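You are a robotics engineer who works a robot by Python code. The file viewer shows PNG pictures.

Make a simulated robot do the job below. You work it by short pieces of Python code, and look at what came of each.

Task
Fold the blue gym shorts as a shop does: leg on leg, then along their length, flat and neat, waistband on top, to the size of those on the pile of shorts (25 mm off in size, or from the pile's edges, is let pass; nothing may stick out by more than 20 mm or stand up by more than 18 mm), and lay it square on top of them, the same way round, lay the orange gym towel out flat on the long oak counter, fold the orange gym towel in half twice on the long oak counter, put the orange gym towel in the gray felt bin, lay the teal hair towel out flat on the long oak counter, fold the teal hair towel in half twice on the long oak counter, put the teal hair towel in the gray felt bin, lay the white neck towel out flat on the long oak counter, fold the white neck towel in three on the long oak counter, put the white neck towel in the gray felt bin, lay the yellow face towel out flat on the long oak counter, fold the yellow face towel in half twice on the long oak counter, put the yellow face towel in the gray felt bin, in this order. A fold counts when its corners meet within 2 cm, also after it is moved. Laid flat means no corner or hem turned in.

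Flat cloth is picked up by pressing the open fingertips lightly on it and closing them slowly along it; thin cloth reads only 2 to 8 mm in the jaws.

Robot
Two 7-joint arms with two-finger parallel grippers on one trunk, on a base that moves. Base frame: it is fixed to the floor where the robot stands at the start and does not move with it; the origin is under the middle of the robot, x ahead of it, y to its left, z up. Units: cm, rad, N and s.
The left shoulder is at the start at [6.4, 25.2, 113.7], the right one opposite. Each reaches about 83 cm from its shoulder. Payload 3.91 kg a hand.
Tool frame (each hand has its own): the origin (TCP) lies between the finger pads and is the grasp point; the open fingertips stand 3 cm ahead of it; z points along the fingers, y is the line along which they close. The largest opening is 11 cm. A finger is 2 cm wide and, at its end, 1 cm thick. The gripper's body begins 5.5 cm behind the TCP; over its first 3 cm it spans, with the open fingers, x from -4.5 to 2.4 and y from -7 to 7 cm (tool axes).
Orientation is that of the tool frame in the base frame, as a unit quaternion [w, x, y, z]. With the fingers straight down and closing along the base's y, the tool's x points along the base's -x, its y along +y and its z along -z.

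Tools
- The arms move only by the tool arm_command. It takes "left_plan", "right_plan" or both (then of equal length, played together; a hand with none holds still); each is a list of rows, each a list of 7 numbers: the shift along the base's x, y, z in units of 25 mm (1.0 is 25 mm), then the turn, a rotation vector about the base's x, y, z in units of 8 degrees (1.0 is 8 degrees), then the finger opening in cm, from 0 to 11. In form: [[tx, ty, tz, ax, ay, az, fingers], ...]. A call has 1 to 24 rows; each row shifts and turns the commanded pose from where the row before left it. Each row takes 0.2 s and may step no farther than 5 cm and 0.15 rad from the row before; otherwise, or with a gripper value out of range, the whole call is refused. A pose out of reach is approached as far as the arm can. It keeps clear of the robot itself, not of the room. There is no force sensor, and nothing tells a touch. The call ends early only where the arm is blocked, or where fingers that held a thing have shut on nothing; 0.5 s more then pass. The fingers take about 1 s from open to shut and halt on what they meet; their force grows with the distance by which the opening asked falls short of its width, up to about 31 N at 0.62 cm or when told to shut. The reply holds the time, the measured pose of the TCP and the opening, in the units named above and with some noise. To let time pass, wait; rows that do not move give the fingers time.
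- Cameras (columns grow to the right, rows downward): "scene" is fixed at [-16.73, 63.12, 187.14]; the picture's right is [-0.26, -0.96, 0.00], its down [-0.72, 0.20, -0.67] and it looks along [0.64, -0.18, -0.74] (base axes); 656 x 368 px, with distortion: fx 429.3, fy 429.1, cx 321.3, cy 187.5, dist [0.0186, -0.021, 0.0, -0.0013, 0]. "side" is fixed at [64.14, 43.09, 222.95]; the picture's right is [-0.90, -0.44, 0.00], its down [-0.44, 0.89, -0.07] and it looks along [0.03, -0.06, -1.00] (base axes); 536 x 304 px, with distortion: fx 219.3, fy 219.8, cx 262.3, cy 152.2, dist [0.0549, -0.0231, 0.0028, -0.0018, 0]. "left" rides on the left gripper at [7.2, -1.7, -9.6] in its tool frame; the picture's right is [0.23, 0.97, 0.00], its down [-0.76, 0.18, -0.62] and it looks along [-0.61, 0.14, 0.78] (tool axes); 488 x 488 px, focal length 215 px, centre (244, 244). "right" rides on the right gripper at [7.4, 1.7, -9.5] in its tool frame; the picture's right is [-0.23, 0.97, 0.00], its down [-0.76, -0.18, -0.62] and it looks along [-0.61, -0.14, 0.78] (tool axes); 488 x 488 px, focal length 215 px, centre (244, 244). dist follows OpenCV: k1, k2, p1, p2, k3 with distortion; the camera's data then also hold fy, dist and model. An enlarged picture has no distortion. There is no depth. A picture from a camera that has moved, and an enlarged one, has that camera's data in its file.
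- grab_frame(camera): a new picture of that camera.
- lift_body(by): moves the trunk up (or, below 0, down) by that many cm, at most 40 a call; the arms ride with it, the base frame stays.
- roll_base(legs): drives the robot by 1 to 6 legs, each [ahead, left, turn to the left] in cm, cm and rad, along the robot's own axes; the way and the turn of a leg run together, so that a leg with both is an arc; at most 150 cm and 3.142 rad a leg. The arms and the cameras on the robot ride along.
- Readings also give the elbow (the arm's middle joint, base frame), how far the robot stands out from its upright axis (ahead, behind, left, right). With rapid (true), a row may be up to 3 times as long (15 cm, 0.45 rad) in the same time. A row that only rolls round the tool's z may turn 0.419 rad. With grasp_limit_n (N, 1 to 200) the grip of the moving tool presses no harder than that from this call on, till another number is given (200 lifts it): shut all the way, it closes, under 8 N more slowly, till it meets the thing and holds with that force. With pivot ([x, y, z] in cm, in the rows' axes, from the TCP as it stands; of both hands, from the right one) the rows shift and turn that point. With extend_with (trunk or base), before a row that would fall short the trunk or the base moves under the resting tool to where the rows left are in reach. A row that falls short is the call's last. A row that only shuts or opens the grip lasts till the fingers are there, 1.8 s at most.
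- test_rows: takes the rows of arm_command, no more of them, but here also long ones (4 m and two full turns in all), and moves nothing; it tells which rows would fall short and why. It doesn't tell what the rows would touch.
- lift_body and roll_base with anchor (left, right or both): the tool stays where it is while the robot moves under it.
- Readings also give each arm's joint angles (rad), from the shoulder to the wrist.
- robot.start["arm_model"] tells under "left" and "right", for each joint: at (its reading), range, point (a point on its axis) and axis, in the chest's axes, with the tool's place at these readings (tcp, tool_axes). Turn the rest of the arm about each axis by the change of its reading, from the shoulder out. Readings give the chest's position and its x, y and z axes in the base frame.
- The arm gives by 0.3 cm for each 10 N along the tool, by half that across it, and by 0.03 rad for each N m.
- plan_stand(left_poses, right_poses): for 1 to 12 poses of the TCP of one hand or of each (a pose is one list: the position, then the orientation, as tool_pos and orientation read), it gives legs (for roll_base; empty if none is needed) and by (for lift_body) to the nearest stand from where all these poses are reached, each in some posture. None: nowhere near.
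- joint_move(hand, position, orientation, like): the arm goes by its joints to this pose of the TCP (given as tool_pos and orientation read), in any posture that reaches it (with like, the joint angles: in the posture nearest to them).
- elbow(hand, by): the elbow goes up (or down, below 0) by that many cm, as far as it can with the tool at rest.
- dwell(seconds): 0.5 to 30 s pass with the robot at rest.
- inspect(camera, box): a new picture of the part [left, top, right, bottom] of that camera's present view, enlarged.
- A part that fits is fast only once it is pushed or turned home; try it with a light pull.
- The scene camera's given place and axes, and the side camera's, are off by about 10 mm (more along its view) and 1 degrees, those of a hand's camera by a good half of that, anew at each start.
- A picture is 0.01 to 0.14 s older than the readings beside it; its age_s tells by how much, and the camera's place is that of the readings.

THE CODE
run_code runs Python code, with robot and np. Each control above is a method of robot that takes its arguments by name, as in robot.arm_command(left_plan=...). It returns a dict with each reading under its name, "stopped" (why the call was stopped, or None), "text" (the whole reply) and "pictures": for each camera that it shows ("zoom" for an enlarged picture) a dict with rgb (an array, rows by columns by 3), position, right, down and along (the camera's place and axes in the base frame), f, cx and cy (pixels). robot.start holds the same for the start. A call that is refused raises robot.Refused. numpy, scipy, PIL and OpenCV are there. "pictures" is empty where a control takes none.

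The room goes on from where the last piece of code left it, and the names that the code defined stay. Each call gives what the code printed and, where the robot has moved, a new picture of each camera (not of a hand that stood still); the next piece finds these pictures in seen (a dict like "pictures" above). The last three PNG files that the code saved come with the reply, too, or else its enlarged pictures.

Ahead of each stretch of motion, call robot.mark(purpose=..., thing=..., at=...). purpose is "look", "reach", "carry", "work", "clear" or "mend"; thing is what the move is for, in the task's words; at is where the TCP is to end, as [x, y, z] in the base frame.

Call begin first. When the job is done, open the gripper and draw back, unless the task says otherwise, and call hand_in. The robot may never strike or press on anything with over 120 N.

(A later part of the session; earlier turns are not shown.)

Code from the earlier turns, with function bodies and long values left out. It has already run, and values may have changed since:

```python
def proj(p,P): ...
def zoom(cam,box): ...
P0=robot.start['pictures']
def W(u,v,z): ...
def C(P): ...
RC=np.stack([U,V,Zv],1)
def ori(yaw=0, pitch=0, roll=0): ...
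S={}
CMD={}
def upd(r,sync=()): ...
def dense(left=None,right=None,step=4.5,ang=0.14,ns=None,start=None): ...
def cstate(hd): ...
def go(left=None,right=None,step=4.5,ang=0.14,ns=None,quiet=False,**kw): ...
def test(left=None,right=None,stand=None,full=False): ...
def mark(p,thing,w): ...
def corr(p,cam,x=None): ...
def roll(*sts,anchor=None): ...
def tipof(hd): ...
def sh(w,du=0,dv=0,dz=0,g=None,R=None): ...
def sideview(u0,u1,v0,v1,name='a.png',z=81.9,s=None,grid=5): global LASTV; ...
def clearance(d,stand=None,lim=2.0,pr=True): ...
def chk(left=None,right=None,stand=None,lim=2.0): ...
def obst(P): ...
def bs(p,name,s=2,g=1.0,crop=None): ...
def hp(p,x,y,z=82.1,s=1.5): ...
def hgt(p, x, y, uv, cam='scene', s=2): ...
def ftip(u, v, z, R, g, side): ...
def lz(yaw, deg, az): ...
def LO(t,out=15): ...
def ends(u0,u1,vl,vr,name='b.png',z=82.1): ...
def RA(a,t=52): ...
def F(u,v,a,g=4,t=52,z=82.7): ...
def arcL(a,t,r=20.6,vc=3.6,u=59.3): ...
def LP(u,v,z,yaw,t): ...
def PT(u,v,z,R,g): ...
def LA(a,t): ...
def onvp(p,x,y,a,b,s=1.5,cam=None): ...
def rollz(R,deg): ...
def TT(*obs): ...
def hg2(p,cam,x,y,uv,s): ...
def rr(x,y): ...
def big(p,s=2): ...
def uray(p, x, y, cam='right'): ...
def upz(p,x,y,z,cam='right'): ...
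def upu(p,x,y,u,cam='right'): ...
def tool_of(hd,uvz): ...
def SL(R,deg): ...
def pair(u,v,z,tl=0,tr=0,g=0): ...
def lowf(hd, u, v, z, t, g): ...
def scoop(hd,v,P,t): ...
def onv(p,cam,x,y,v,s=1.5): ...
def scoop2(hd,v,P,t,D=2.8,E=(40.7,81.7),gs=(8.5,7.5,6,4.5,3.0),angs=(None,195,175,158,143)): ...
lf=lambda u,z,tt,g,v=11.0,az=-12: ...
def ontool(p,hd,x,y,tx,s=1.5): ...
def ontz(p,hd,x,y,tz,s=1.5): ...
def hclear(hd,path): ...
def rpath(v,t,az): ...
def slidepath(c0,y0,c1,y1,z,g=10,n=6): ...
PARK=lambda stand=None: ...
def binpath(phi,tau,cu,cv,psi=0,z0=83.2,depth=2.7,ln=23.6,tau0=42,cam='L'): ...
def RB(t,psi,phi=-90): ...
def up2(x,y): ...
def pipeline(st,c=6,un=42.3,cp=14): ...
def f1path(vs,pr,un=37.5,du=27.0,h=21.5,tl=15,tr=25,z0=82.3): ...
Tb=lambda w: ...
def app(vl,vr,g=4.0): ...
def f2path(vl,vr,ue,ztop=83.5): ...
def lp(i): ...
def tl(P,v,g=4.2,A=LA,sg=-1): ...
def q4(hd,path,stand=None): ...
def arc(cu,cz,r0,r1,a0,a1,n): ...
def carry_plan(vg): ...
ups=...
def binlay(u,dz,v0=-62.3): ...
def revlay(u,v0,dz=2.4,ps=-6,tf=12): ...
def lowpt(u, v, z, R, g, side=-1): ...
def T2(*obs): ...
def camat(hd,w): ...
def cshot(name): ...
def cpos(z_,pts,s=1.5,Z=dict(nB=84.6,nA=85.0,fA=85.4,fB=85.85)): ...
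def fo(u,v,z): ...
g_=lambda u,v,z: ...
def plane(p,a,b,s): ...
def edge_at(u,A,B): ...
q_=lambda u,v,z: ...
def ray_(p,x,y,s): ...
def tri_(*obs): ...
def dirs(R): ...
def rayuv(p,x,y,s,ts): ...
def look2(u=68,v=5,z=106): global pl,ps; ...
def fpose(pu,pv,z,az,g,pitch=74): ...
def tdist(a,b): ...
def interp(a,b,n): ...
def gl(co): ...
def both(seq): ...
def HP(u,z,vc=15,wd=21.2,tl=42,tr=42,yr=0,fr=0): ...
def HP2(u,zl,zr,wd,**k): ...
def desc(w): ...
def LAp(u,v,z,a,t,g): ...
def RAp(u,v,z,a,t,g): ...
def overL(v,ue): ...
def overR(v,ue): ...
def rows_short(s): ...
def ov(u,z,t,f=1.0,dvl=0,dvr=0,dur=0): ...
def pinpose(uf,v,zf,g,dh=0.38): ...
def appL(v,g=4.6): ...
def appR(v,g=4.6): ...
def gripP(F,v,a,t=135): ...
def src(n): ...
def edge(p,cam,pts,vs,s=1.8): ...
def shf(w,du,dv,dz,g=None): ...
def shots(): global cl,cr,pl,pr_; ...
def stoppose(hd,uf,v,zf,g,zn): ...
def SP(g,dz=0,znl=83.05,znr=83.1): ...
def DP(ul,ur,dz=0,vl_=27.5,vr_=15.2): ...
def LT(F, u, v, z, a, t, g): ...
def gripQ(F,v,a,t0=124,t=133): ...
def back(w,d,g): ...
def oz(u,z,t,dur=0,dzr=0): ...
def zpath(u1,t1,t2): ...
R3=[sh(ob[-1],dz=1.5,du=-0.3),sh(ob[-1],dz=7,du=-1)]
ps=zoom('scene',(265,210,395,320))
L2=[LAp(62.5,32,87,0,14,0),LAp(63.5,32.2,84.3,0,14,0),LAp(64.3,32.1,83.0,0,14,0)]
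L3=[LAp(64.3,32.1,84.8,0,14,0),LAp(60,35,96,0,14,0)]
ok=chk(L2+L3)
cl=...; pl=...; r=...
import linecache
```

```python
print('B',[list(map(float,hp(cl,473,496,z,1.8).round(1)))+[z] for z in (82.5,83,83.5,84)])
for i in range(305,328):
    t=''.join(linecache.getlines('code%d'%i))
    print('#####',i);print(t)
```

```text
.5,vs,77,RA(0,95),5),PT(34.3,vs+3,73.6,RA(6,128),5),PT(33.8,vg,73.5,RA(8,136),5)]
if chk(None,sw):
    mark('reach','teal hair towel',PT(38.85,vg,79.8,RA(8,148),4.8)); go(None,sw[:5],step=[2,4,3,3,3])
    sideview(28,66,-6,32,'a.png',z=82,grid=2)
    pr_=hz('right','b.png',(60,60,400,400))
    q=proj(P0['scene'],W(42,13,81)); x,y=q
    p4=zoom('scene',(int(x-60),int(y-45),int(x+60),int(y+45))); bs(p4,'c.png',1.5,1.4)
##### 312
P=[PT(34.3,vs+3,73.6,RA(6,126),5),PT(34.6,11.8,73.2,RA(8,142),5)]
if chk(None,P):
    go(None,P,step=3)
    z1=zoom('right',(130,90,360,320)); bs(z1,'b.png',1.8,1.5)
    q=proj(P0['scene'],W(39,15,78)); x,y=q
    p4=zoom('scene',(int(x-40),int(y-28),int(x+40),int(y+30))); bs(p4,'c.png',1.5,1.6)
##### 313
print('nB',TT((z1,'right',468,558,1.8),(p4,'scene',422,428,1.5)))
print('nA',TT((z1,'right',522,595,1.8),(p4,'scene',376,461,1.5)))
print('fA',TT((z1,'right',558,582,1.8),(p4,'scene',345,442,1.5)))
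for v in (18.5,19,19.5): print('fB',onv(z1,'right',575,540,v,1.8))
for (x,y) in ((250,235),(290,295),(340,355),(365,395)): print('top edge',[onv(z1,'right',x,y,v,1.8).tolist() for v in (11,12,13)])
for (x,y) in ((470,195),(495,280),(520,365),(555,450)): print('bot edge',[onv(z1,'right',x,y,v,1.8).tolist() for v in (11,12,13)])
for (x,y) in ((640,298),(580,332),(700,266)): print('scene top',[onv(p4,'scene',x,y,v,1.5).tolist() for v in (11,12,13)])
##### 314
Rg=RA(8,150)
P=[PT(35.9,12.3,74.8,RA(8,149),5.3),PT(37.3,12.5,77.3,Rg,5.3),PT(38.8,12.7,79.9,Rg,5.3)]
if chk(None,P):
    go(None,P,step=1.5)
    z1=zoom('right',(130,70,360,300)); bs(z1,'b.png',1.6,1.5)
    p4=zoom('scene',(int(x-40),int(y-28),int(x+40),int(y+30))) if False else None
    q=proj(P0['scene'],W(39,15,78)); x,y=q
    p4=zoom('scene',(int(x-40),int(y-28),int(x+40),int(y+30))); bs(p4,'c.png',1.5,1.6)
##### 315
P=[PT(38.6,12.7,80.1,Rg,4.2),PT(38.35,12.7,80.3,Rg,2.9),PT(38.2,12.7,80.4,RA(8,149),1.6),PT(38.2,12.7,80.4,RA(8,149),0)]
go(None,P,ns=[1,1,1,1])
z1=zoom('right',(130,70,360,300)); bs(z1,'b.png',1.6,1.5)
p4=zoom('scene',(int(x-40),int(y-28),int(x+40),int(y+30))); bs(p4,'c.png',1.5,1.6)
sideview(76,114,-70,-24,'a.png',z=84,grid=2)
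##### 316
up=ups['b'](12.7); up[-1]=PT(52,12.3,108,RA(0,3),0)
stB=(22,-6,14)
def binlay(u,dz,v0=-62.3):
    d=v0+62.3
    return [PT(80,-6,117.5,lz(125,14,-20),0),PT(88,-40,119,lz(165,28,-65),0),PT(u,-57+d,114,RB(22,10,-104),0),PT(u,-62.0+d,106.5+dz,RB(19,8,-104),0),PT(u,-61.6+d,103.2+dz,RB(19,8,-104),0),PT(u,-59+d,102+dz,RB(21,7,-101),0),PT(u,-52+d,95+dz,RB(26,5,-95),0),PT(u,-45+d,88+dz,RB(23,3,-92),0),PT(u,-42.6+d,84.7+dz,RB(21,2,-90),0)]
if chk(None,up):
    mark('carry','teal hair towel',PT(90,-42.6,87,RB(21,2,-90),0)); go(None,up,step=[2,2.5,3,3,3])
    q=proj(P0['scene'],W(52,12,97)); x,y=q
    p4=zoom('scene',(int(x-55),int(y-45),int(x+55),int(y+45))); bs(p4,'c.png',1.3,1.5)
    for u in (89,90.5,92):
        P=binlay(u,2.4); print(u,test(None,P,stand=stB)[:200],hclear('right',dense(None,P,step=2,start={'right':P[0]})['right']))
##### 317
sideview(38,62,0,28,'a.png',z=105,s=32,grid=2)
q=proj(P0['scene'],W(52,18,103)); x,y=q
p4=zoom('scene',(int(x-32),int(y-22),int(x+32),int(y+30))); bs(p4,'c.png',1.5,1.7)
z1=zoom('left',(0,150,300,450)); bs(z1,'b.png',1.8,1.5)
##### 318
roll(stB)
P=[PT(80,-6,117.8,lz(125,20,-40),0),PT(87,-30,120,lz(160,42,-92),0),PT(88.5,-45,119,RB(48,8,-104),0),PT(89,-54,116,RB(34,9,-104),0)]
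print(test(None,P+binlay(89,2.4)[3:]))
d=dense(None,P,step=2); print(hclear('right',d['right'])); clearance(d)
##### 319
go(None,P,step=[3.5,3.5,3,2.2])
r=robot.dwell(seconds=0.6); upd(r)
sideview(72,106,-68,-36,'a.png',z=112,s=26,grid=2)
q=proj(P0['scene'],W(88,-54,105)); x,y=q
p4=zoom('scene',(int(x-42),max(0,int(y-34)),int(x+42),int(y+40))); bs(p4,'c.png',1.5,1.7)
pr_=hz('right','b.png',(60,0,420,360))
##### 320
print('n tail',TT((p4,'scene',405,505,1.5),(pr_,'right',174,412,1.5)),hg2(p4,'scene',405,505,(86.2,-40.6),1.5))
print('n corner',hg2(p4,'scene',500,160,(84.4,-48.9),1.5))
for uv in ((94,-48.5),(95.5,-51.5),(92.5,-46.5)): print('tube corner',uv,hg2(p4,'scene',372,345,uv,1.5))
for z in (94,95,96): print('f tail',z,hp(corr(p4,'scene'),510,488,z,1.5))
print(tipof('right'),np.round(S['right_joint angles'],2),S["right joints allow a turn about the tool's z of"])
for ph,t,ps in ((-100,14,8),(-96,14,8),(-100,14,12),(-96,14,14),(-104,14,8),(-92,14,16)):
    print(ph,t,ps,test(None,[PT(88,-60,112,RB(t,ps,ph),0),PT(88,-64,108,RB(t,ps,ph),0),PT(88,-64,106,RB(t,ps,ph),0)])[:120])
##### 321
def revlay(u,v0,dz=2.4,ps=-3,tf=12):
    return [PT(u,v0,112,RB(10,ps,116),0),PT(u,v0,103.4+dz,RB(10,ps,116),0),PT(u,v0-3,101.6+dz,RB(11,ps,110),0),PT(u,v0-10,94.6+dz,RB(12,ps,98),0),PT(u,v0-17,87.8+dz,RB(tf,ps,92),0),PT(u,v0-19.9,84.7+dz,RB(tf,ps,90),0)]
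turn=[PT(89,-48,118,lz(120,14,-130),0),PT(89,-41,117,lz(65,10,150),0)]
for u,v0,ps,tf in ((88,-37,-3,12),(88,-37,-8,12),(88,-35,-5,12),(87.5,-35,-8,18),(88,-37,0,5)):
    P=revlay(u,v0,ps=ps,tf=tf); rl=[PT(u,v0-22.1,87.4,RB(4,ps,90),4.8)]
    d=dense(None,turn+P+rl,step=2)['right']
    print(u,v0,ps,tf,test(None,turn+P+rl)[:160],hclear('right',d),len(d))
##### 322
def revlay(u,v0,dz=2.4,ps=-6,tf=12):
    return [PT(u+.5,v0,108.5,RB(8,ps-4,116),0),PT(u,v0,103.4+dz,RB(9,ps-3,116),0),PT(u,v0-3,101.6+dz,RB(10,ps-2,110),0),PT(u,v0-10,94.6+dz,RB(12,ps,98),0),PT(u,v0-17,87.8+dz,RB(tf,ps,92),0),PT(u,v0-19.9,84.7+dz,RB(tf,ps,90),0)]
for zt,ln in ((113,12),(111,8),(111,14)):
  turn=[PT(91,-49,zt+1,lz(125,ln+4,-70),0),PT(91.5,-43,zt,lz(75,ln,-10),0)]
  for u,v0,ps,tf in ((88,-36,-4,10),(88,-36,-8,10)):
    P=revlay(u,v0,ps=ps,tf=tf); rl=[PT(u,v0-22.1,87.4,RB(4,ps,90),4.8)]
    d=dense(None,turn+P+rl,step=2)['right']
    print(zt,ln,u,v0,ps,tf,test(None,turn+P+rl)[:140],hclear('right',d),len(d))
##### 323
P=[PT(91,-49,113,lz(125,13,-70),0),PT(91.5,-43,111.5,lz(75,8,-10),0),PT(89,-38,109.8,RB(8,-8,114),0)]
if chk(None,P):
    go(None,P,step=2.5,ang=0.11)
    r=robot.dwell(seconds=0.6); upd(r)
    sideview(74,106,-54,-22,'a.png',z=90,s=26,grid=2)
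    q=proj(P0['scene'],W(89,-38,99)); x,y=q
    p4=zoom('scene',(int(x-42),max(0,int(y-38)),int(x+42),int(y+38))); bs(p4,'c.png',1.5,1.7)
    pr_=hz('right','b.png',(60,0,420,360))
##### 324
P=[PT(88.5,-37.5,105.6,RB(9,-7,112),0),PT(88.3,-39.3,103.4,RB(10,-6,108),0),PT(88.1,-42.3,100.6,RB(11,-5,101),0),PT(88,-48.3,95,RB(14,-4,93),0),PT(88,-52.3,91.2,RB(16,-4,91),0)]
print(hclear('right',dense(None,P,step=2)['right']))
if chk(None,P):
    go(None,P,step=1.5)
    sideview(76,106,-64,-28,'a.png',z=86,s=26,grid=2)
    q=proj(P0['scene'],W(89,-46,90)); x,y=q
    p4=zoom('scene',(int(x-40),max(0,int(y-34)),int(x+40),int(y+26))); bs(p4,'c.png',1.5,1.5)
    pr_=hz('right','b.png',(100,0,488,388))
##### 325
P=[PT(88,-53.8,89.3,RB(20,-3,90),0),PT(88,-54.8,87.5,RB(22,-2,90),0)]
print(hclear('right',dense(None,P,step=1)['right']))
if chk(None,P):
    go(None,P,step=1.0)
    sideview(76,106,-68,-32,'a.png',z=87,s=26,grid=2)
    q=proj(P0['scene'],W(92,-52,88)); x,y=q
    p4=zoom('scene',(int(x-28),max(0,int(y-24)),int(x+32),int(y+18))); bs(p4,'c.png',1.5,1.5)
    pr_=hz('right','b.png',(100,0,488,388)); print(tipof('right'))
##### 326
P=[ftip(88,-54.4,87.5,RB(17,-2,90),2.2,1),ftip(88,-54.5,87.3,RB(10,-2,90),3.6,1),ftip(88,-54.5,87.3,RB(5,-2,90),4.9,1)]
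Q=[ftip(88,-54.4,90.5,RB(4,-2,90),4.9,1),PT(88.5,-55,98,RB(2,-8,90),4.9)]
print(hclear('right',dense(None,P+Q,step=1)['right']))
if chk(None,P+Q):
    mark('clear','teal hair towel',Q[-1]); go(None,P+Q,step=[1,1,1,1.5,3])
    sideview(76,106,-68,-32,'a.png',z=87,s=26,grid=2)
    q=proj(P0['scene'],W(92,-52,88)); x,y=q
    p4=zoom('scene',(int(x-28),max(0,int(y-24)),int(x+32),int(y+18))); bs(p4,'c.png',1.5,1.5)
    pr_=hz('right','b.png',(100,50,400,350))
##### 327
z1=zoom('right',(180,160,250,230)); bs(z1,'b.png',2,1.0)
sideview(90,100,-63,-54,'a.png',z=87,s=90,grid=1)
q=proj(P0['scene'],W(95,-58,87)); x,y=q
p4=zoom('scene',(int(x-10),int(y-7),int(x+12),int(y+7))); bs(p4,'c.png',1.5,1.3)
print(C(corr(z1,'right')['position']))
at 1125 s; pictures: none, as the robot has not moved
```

```python
print('B',[list(map(float,hp(cl,473,496,z,1.8).round(1)))+[z] for z in (82.5,83,83.5,84)])
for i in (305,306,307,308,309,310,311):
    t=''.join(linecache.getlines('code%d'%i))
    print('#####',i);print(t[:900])
for w in ups['b'](12.7): print(C(w[0]+3*w[1][:,2]).round(1),(w[1][:,2]@RC).round(2))
sideview(76,114,-70,-24,'a.png',z=85.5,grid=2)
q=proj(P0['scene'],W(93,-47,87)); x,y=q
p4=zoom('scene',(int(x-66),max(0,int(y-52)),int(x+66),int(y+46))); bs(p4,'c.png',1.5,1.4)
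```

```text
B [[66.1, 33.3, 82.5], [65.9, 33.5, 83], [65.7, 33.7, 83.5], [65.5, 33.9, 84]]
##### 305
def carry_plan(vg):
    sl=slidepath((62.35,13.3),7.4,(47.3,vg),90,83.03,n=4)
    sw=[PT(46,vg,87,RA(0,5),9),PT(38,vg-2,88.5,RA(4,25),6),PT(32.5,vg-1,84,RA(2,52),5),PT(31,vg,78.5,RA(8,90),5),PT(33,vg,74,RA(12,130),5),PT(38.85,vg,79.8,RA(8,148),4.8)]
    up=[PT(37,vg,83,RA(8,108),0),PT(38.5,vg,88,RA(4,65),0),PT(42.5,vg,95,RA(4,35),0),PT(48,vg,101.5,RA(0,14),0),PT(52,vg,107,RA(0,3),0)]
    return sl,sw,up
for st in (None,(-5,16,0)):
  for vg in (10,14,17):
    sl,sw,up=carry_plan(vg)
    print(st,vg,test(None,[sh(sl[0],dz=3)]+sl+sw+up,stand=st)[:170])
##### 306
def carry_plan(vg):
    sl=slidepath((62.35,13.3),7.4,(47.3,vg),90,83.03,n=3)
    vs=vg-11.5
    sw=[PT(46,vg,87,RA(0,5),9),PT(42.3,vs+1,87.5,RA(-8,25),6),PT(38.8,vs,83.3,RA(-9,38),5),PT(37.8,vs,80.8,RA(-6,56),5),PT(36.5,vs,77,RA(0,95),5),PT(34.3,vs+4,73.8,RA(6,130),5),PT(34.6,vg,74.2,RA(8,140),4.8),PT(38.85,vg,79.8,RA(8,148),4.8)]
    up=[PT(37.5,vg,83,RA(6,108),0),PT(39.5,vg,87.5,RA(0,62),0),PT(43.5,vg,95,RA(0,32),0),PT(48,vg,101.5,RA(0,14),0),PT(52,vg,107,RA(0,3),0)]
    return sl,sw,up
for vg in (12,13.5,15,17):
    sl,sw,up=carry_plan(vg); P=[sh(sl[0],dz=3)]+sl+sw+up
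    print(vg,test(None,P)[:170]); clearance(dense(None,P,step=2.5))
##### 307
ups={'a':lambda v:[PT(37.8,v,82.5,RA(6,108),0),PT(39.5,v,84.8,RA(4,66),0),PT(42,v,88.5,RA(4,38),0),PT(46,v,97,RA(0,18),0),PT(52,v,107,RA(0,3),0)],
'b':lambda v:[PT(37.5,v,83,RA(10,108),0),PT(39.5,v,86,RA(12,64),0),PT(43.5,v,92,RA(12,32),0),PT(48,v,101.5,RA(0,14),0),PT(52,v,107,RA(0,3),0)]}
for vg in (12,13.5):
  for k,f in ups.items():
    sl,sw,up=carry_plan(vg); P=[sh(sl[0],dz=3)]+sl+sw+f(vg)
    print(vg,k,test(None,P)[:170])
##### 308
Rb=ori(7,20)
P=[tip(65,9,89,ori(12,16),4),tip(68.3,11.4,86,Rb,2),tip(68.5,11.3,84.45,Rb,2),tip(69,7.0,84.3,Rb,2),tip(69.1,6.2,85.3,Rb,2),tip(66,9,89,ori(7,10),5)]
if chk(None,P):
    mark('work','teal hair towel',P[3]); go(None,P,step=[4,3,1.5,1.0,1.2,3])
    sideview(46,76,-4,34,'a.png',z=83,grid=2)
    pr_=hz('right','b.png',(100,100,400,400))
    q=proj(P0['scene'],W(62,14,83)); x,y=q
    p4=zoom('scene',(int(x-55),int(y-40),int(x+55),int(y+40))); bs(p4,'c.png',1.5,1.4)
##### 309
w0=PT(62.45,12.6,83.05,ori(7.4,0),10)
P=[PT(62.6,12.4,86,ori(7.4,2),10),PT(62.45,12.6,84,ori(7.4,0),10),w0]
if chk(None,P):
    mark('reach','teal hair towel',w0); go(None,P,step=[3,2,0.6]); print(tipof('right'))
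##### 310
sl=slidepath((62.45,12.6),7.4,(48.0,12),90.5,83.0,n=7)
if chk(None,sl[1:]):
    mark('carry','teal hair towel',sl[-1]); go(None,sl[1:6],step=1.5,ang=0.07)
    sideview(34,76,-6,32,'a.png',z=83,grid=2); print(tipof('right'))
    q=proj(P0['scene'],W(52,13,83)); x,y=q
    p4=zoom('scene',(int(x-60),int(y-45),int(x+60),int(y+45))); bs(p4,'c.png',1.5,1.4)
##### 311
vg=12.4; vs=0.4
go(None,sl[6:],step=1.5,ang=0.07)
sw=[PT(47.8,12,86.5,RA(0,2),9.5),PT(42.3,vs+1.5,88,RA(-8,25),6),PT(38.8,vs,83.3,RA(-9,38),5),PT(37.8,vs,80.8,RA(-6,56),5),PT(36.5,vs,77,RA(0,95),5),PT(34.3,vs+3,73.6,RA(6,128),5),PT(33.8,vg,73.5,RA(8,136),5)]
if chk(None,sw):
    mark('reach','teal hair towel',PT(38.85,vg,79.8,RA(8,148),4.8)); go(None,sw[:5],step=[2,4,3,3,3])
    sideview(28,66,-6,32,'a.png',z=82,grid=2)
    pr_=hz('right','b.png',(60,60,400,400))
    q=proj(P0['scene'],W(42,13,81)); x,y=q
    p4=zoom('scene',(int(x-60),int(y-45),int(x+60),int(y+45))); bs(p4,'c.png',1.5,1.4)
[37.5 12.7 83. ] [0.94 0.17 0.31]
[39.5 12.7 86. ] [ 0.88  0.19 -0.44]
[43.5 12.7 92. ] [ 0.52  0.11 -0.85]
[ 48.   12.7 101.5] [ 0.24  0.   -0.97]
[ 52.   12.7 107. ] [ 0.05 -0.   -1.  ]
at 1125 s; pictures: a.png, c.png
```

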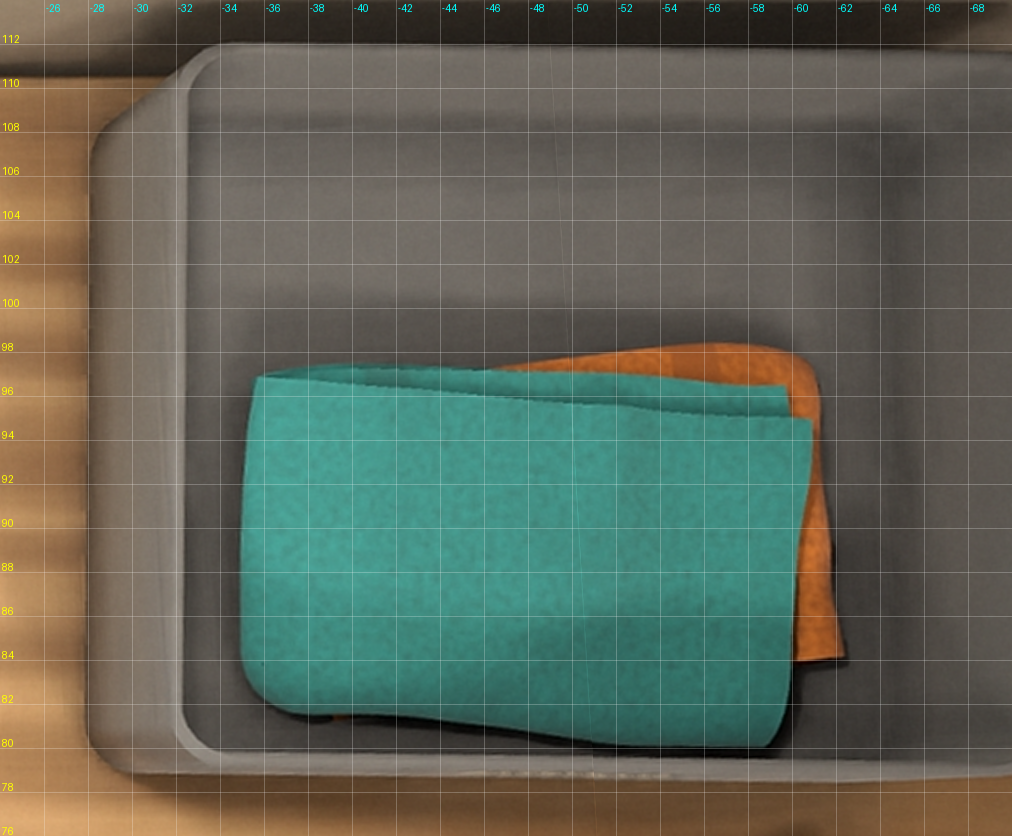

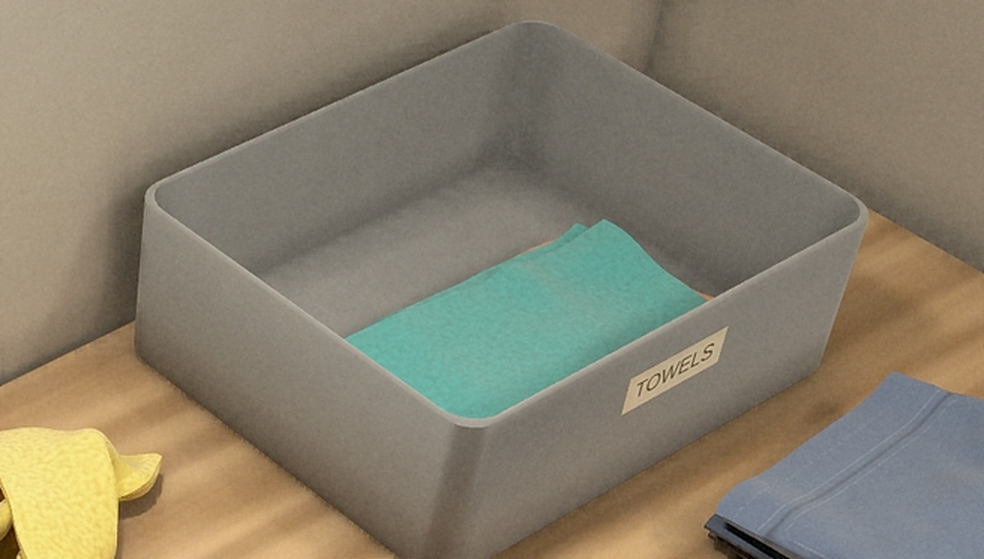

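```python
c0=(58.8,20.5); vg=12.0
def carry_plan(vg,c0=c0,y0=1.5,z=82.66,u1=47.6,g=9):
    sl=slidepath(c0,y0,(u1,vg),90.3,z,g=g,n=7)
    vs=vg-11.5
    sw=[PT(u1-.2,vg,86.5,RA(0,2),g-.5),PT(42.3,vs+1.5,88,RA(-8,25),6),PT(38.8,vs,83.3,RA(-9,38),5),PT(37.8,vs,80.8,RA(-6,56),5),PT(36.5,vs,77,RA(0,95),5),PT(34.3,vs+3,73.6,RA(6,126),5),PT(34.6,vg,73.2,RA(8,142),5)]
    gr=[PT(35.9,vg,74.8,RA(8,149),5.3),PT(37.3,vg,77.3,RA(8,150),5.3),PT(38.8,vg,79.9,RA(8,150),5.3),PT(38.2,vg,80.4,RA(8,149),0)]
    return sl,sw,gr
Lp=[LAp(58,40,101,0,14,0)]
for vg in (8,10,12,14):
    sl,sw,gr=carry_plan(vg); P=[PT(55,15,90,ori(40,3),7),sh(sl[0],dz=3)]+sl+sw+gr+ups['b'](vg)
    print(vg,test(Lp,P)[:260]); clearance(dense(Lp,P,step=2.5))
print(CMD['right'][1].round(2), ori(1.5,0).round(2), ori(90,0).round(2))
```

```text
Traceback (most recent call last):
  File "code536", line 11, in <module>
    print(vg,test(Lp,P)[:260]); clearance(dense(Lp,P,step=2.5))
             ~~~~^^^^^^
  File "code9", line 64, in test
    t=robot.test_rows(**args)['text']
      ~~~~~~~~~~~~~~~^^^^^^^^
Refused: the rows must be a list of 1 to 24 entries
at 1125 s; pictures: none, as the robot has not moved
```

```python
for vg in (8,10,12,14):
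    sl,sw,gr=carry_plan(vg); P=[PT(55,15,90,ori(40,3),7),sh(sl[0],dz=3)]+[sl[0],sl[3],sl[5],sl[7]]+sw+gr+ups['b'](vg)
    print(vg,len(P),test(Lp,P)[:300]); clearance(dense(Lp,P,step=2.5))
print((CMD['right'][1].T@RC).round(2), (ori(1.5,0).T@RC).round(2), (ori(90,0).T@RC).round(2))
```

```text
8 22 right hand would fall short: row 2, 3, 4, 13, 14, 15, 16, 17, 18 (row 2: the arm would meet the robot's body; short by 3.5 cm and 0.279 rad; another posture of the arm re
10 22 right hand would fall short: row 2, 3, 4, 13, 14, 15, 16, 17, 18 (row 2: the arm would meet the robot's body; short by 3.5 cm and 0.279 rad; another posture of the arm re
12 22 right hand would fall short: row 2, 3, 4, 13, 14, 15, 16, 17, 18 (row 2: the arm would meet the robot's body; short by 3.5 cm and 0.279 rad; another posture of the arm re
14 22 right hand would fall short: row 2, 3, 4, 12, 13, 14, 15, 16, 17, 18 (row 2: the arm would meet the robot's body; short by 3.5 cm and 0.279 rad; another posture of the ar
[[-0.1  -0.98 -0.14]
 [-0.98  0.12 -0.13]
 [ 0.15  0.12 -0.98]] [[-1.   -0.03  0.  ]
 [-0.03  1.    0.  ]
 [ 0.    0.   -1.  ]] [[-0. -1.  0.]
 [-1.  0.  0.]
 [ 0.  0. -1.]]
at 1125 s; pictures: scene, side
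```

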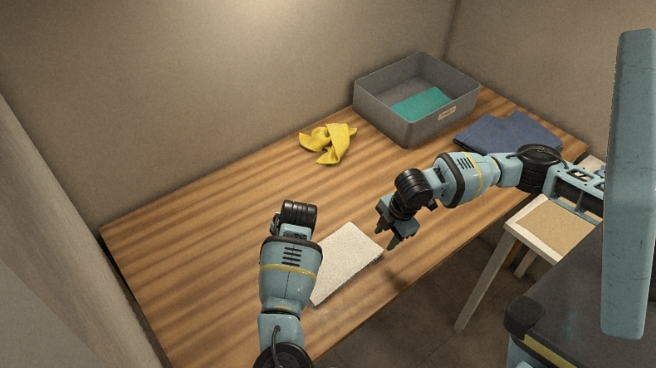

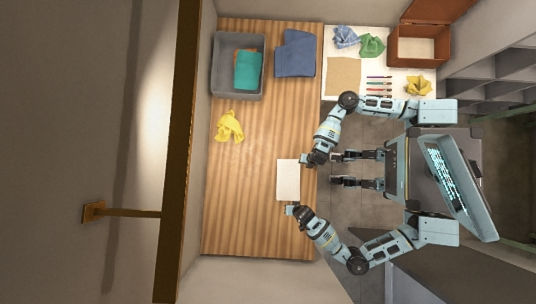

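```python
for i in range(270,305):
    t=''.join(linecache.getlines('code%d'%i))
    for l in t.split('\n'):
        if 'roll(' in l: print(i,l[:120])
def shortrows(t):
    import re
    m=re.findall(r'(left|right) hand would fall short: row ([0-9, ]+) \(row \d+: ([^;]+);',t); return m or t[:25]
for st in [(-0.5,17,0),(-4,17,0),(-5,16,0),(-3,20,0)]:
  for vg in (4,8,12):
    sl,sw,gr=carry_plan(vg); P=[PT(55,15,90,ori(40,3),7),sh(sl[0],dz=3)]+[sl[0],sl[3],sl[5],sl[7]]+sw+gr+ups['b'](vg)
    print(st,vg,shortrows(test(None,P,st,full=True)))
```

```text
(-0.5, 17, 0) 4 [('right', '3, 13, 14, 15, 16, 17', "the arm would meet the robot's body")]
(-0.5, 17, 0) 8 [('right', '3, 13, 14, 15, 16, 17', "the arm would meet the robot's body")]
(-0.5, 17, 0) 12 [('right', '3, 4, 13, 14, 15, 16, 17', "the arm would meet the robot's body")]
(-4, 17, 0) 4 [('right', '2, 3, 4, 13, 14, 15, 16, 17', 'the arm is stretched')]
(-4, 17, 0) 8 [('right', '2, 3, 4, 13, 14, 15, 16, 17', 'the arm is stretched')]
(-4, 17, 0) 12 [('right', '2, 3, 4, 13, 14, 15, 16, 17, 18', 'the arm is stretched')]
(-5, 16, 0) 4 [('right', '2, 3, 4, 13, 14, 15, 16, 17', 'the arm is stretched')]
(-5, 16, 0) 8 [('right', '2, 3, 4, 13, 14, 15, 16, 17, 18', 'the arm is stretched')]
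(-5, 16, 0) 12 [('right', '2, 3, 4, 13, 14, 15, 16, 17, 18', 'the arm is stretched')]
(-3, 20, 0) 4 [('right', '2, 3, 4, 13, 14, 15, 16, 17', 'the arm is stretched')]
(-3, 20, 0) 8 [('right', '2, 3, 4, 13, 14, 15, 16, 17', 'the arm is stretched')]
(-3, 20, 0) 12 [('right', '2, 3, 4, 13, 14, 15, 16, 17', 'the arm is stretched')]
at 1125 s; pictures: scene, side
```

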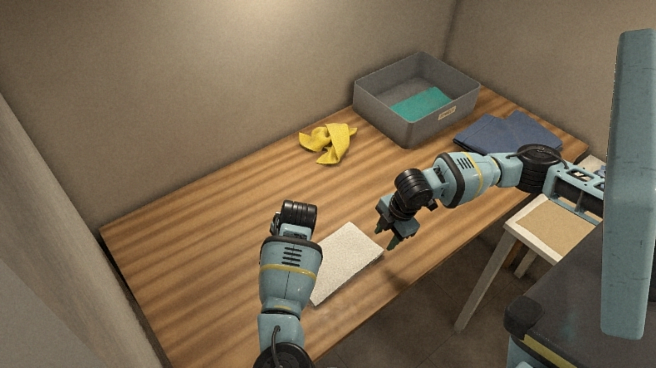

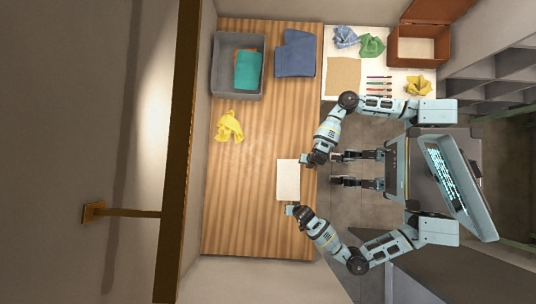

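```python
mark('reach','white neck towel',PT(58.8,20.5,82.66,ori(1.5,0),9))
r=robot.lift_body(by=-7.5,anchor='both'); upd(r,sync=('left','right')); print(r['stopped'],C(S['chest position']).round(1)); print(cstate('left'),cstate('right'))
CMD['left'][2]=0; CMD['right'][2]=4.6
for st in [None,(-0.5,14,0),(-0.5,17.5,0),(-2,17.5,0),(-5,16,0)]:
  for vg in (8,12):
    sl,sw,gr=carry_plan(vg); P=[PT(55,15,90,ori(40,3),7),sh(sl[0],dz=3)]+[sl[0],sl[3],sl[5],sl[7]]+sw+gr+ups['b'](vg)
    print(st,vg,shortrows(test(None,P,st,full=True)))
```

```text
None [  4.2  10.6 114.3]
left uvz [59.24 34.9  98.96] g 0.00 err [0. 0. 0.] elbow [ 33.  56. 110.] right uvz [50.92  9.4  94.78] g 4.58 err [0. 0. 0.] elbow [ 38. -22. 108.]
None 8 [('right', '2, 3, 4, 14', "the arm would meet the robot's body")]
None 12 [('right', '2, 3, 4, 11, 12, 13, 14, 15, 16, 17, 18, 19', "the arm would meet the robot's body")]
(-0.5, 14, 0) 8 [('right', '9, 10', 'joint 4 at its end (1 is at the shoulder)')]
(-0.5, 14, 0) 12 [('right', '14', 'joint 6 at its end (1 is at the shoulder)')]
(-0.5, 17.5, 0) 8 [('right', '9, 10, 11, 12, 20, 21', 'joint 4 at its end (1 is at the shoulder)')]
(-0.5, 17.5, 0) 12 [('right', '9, 10', 'joint 4 at its end (1 is at the shoulder)')]
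(-2, 17.5, 0) 8 [('right', '9, 10, 11', 'joint 4 at its end (1 is at the shoulder)')]
(-2, 17.5, 0) 12 every row is in reach
(-5, 16, 0) 8 [('right', '2, 3, 4', 'the arm is stretched')]
(-5, 16, 0) 12 [('right', '2, 3, 4, 14', 'the arm is stretched')]
at 1127 s; pictures: scene, side
```

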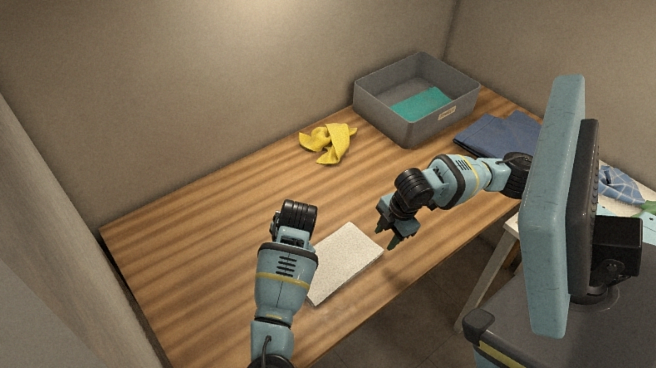

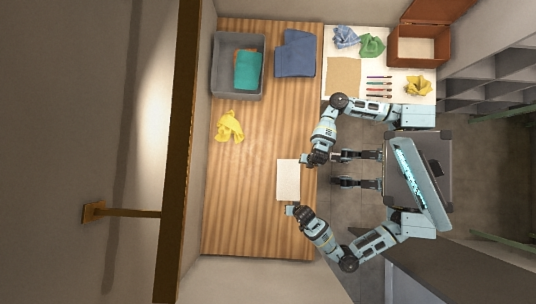

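```python
r=roll((-1.8,17.6,0),anchor='left'); CMD['left'][2]=0
vg=12.0; sl,sw,gr=carry_plan(vg)
Lp=[LAp(63,38.5,101,0,20,0)]
P=[PT(55,18,89,ori(40,3),8),sh(sl[0],dz=2.5),sh(sl[0],dz=1.0),sl[0]]
ok=chk(Lp,P);print(ok)
print(shortrows(test(None,P+[sl[3],sl[5],sl[7]]+sw+gr+ups['b'](vg),None,full=True)))
if ok:
    go(Lp,P,step=[4,3,1.5,0.5]); print(tipof('right'))
    p=sideview(34,72,0,40,'a.png')
```

```text
t 1129.1 None stand (np.float64(-1.62), np.float64(17.49), np.float64(-0.05)) chest [  3.   17.5 114.3]
left uvz [59.3  34.97 98.93] g 0.00 err [0. 0. 0.] elbow [ 35.  57. 110.]
right uvz [49.72 16.36 94.73] g 4.58 err [0. 0. 0.] elbow [ 37. -15. 108.]
True
every row is in reach
t 1132.3 left uvz [ 61.92  38.51 103.8 ] g 0.00 err [-0.05  0.01 -0.02] elbow [ 34.  59. 112.]
t 1132.3 right uvz [58.8  20.52 85.83] g 8.82 err [-0.    0.02  0.17] elbow [ 37.  -1. 106.]
[58.8  20.53 82.83]
at 1132 s; pictures: scene, right, left, side, a.png
```

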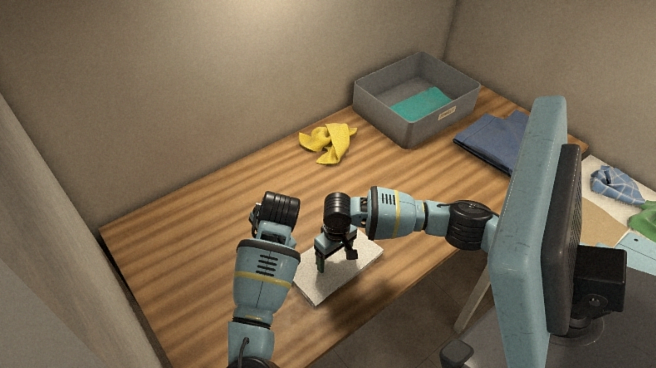

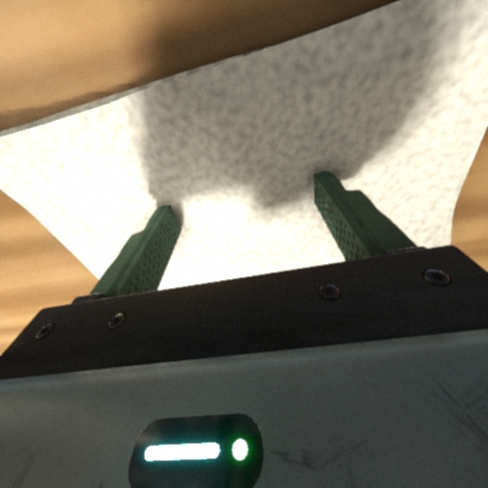

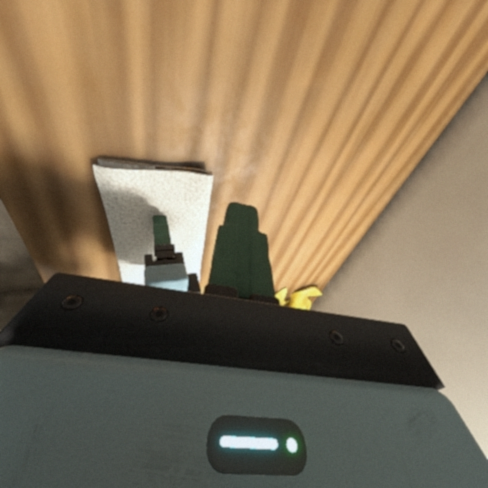

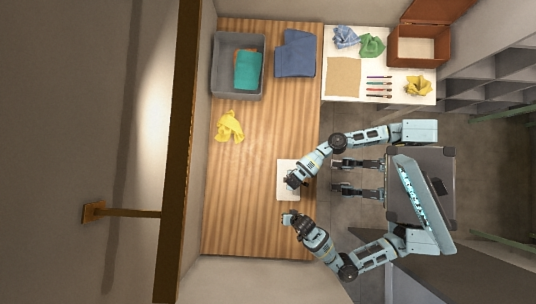

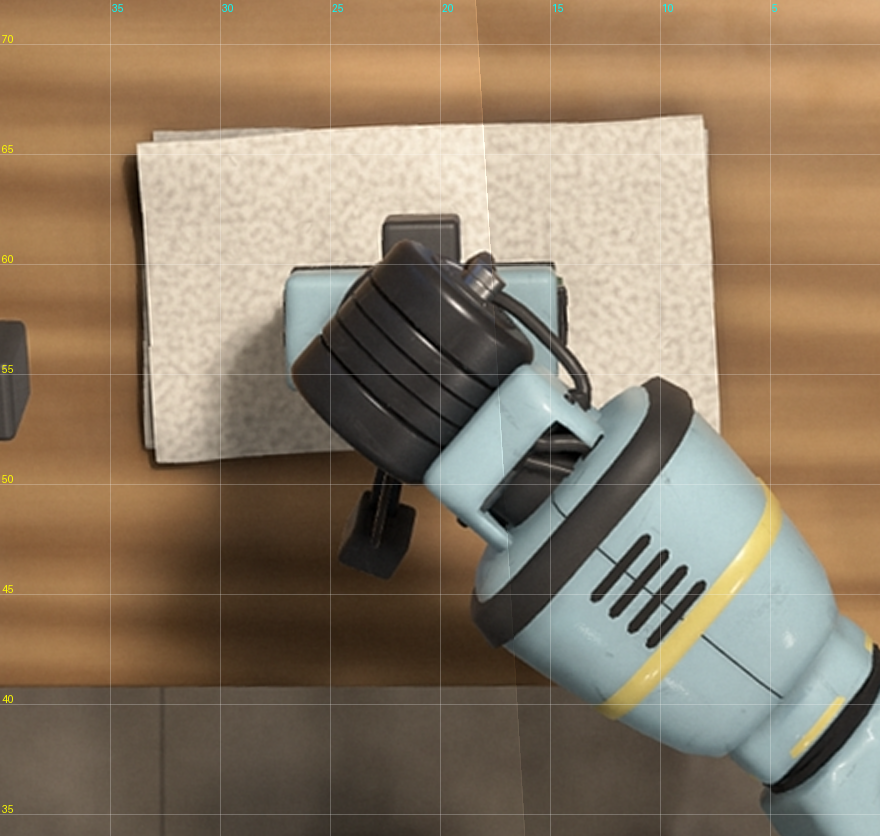

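```python
sl=slidepath(c0,1.5,(47.6,vg),89.6,82.68,g=9,n=7)
if chk(None,sl[1:]):
    mark('carry','white neck towel',sl[-1]); go(None,sl[1:6],step=1.5,ang=0.07)
    sideview(32,76,-6,34,'a.png',z=82.8,grid=2); print(tipof('right'))
    pl=zoom('left',(20,120,300,360)); bs(pl,'l.png',1.6,1.6)
```

```text
t 1137.7 right uvz [52.31 14.56 85.81] g 8.77 err [0.05 0.13 0.13] elbow [ 37. -12. 105.]
[52.33 14.56 82.81]
at 1138 s; pictures: scene, right, side, a.png, l.png
```

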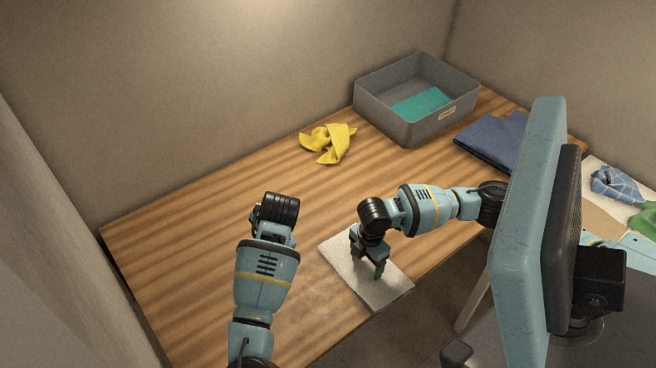

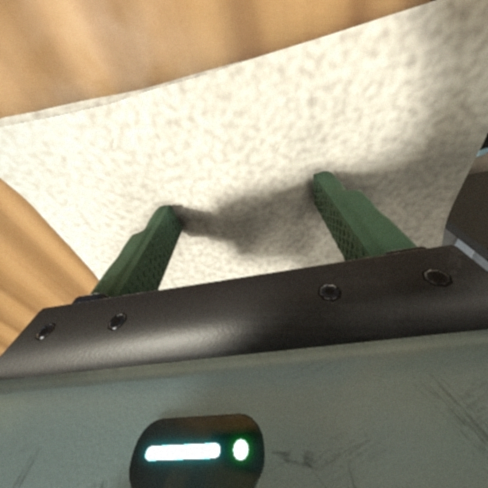

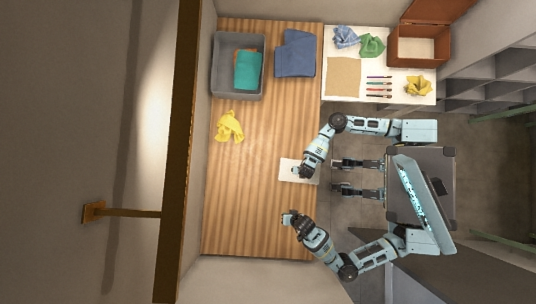

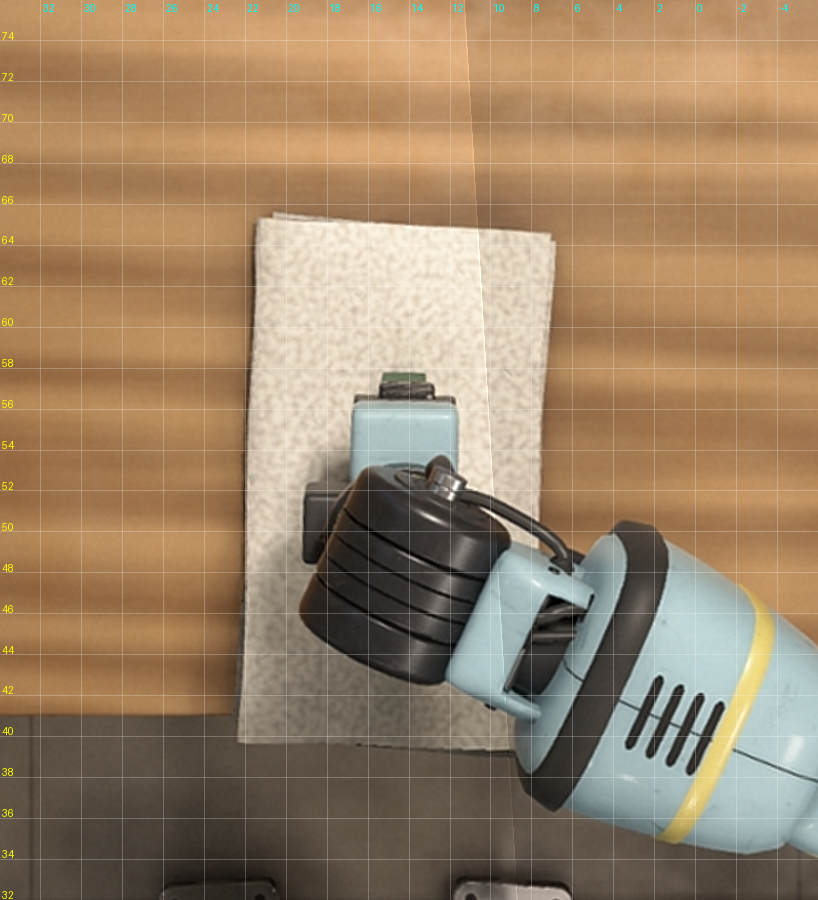

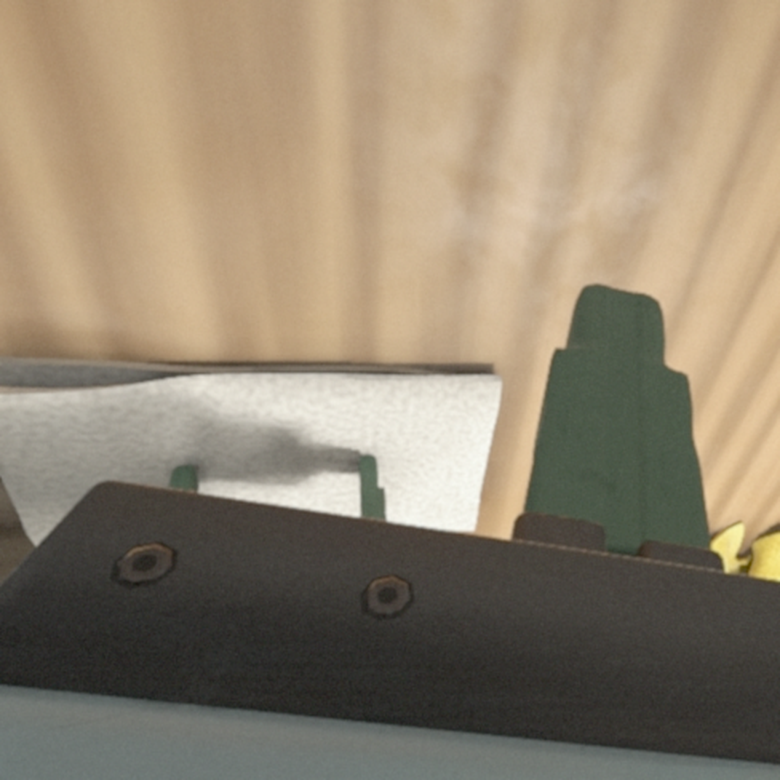

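```python
sl2=[PT(50,13.2,82.68,ori(91.5,0),9),PT(47.3,12,82.68,ori(92,0),9)]
go(None,sl2,step=1.5,ang=0.07)
vg=12.3; _,sw,gr=carry_plan(12.0,u1=47.3)
if chk(None,sw):
    mark('reach','white neck towel',PT(38.85,vg,79.8,RA(8,148),4.8)); go(None,sw,step=[2,4,3,3,3,3,3])
    sideview(28,66,-6,32,'a.png',z=82.5,grid=2)
    z1=zoom('right',(110,60,380,330)); bs(z1,'b.png',1.8,1.5)
    q=proj(P0['scene'],W(39,13,79)); x,y=q
    p4=zoom('scene',(int(x-45),int(y-35),int(x+45),int(y+35))); bs(p4,'c.png',1.5,1.6)
```

```text
t 1139.2 right uvz [47.37 12.11 85.8 ] g 9.02 err [0.07 0.11 0.12] elbow [ 36. -17. 104.]
t 1144.6 right uvz [32.86 11.82 70.77] g 5.04 err [ 0.09  0.08 -0.07] elbow [14. -6. 81.]
at 1145 s; pictures: scene, right, side, a.png, b.png, c.png
```

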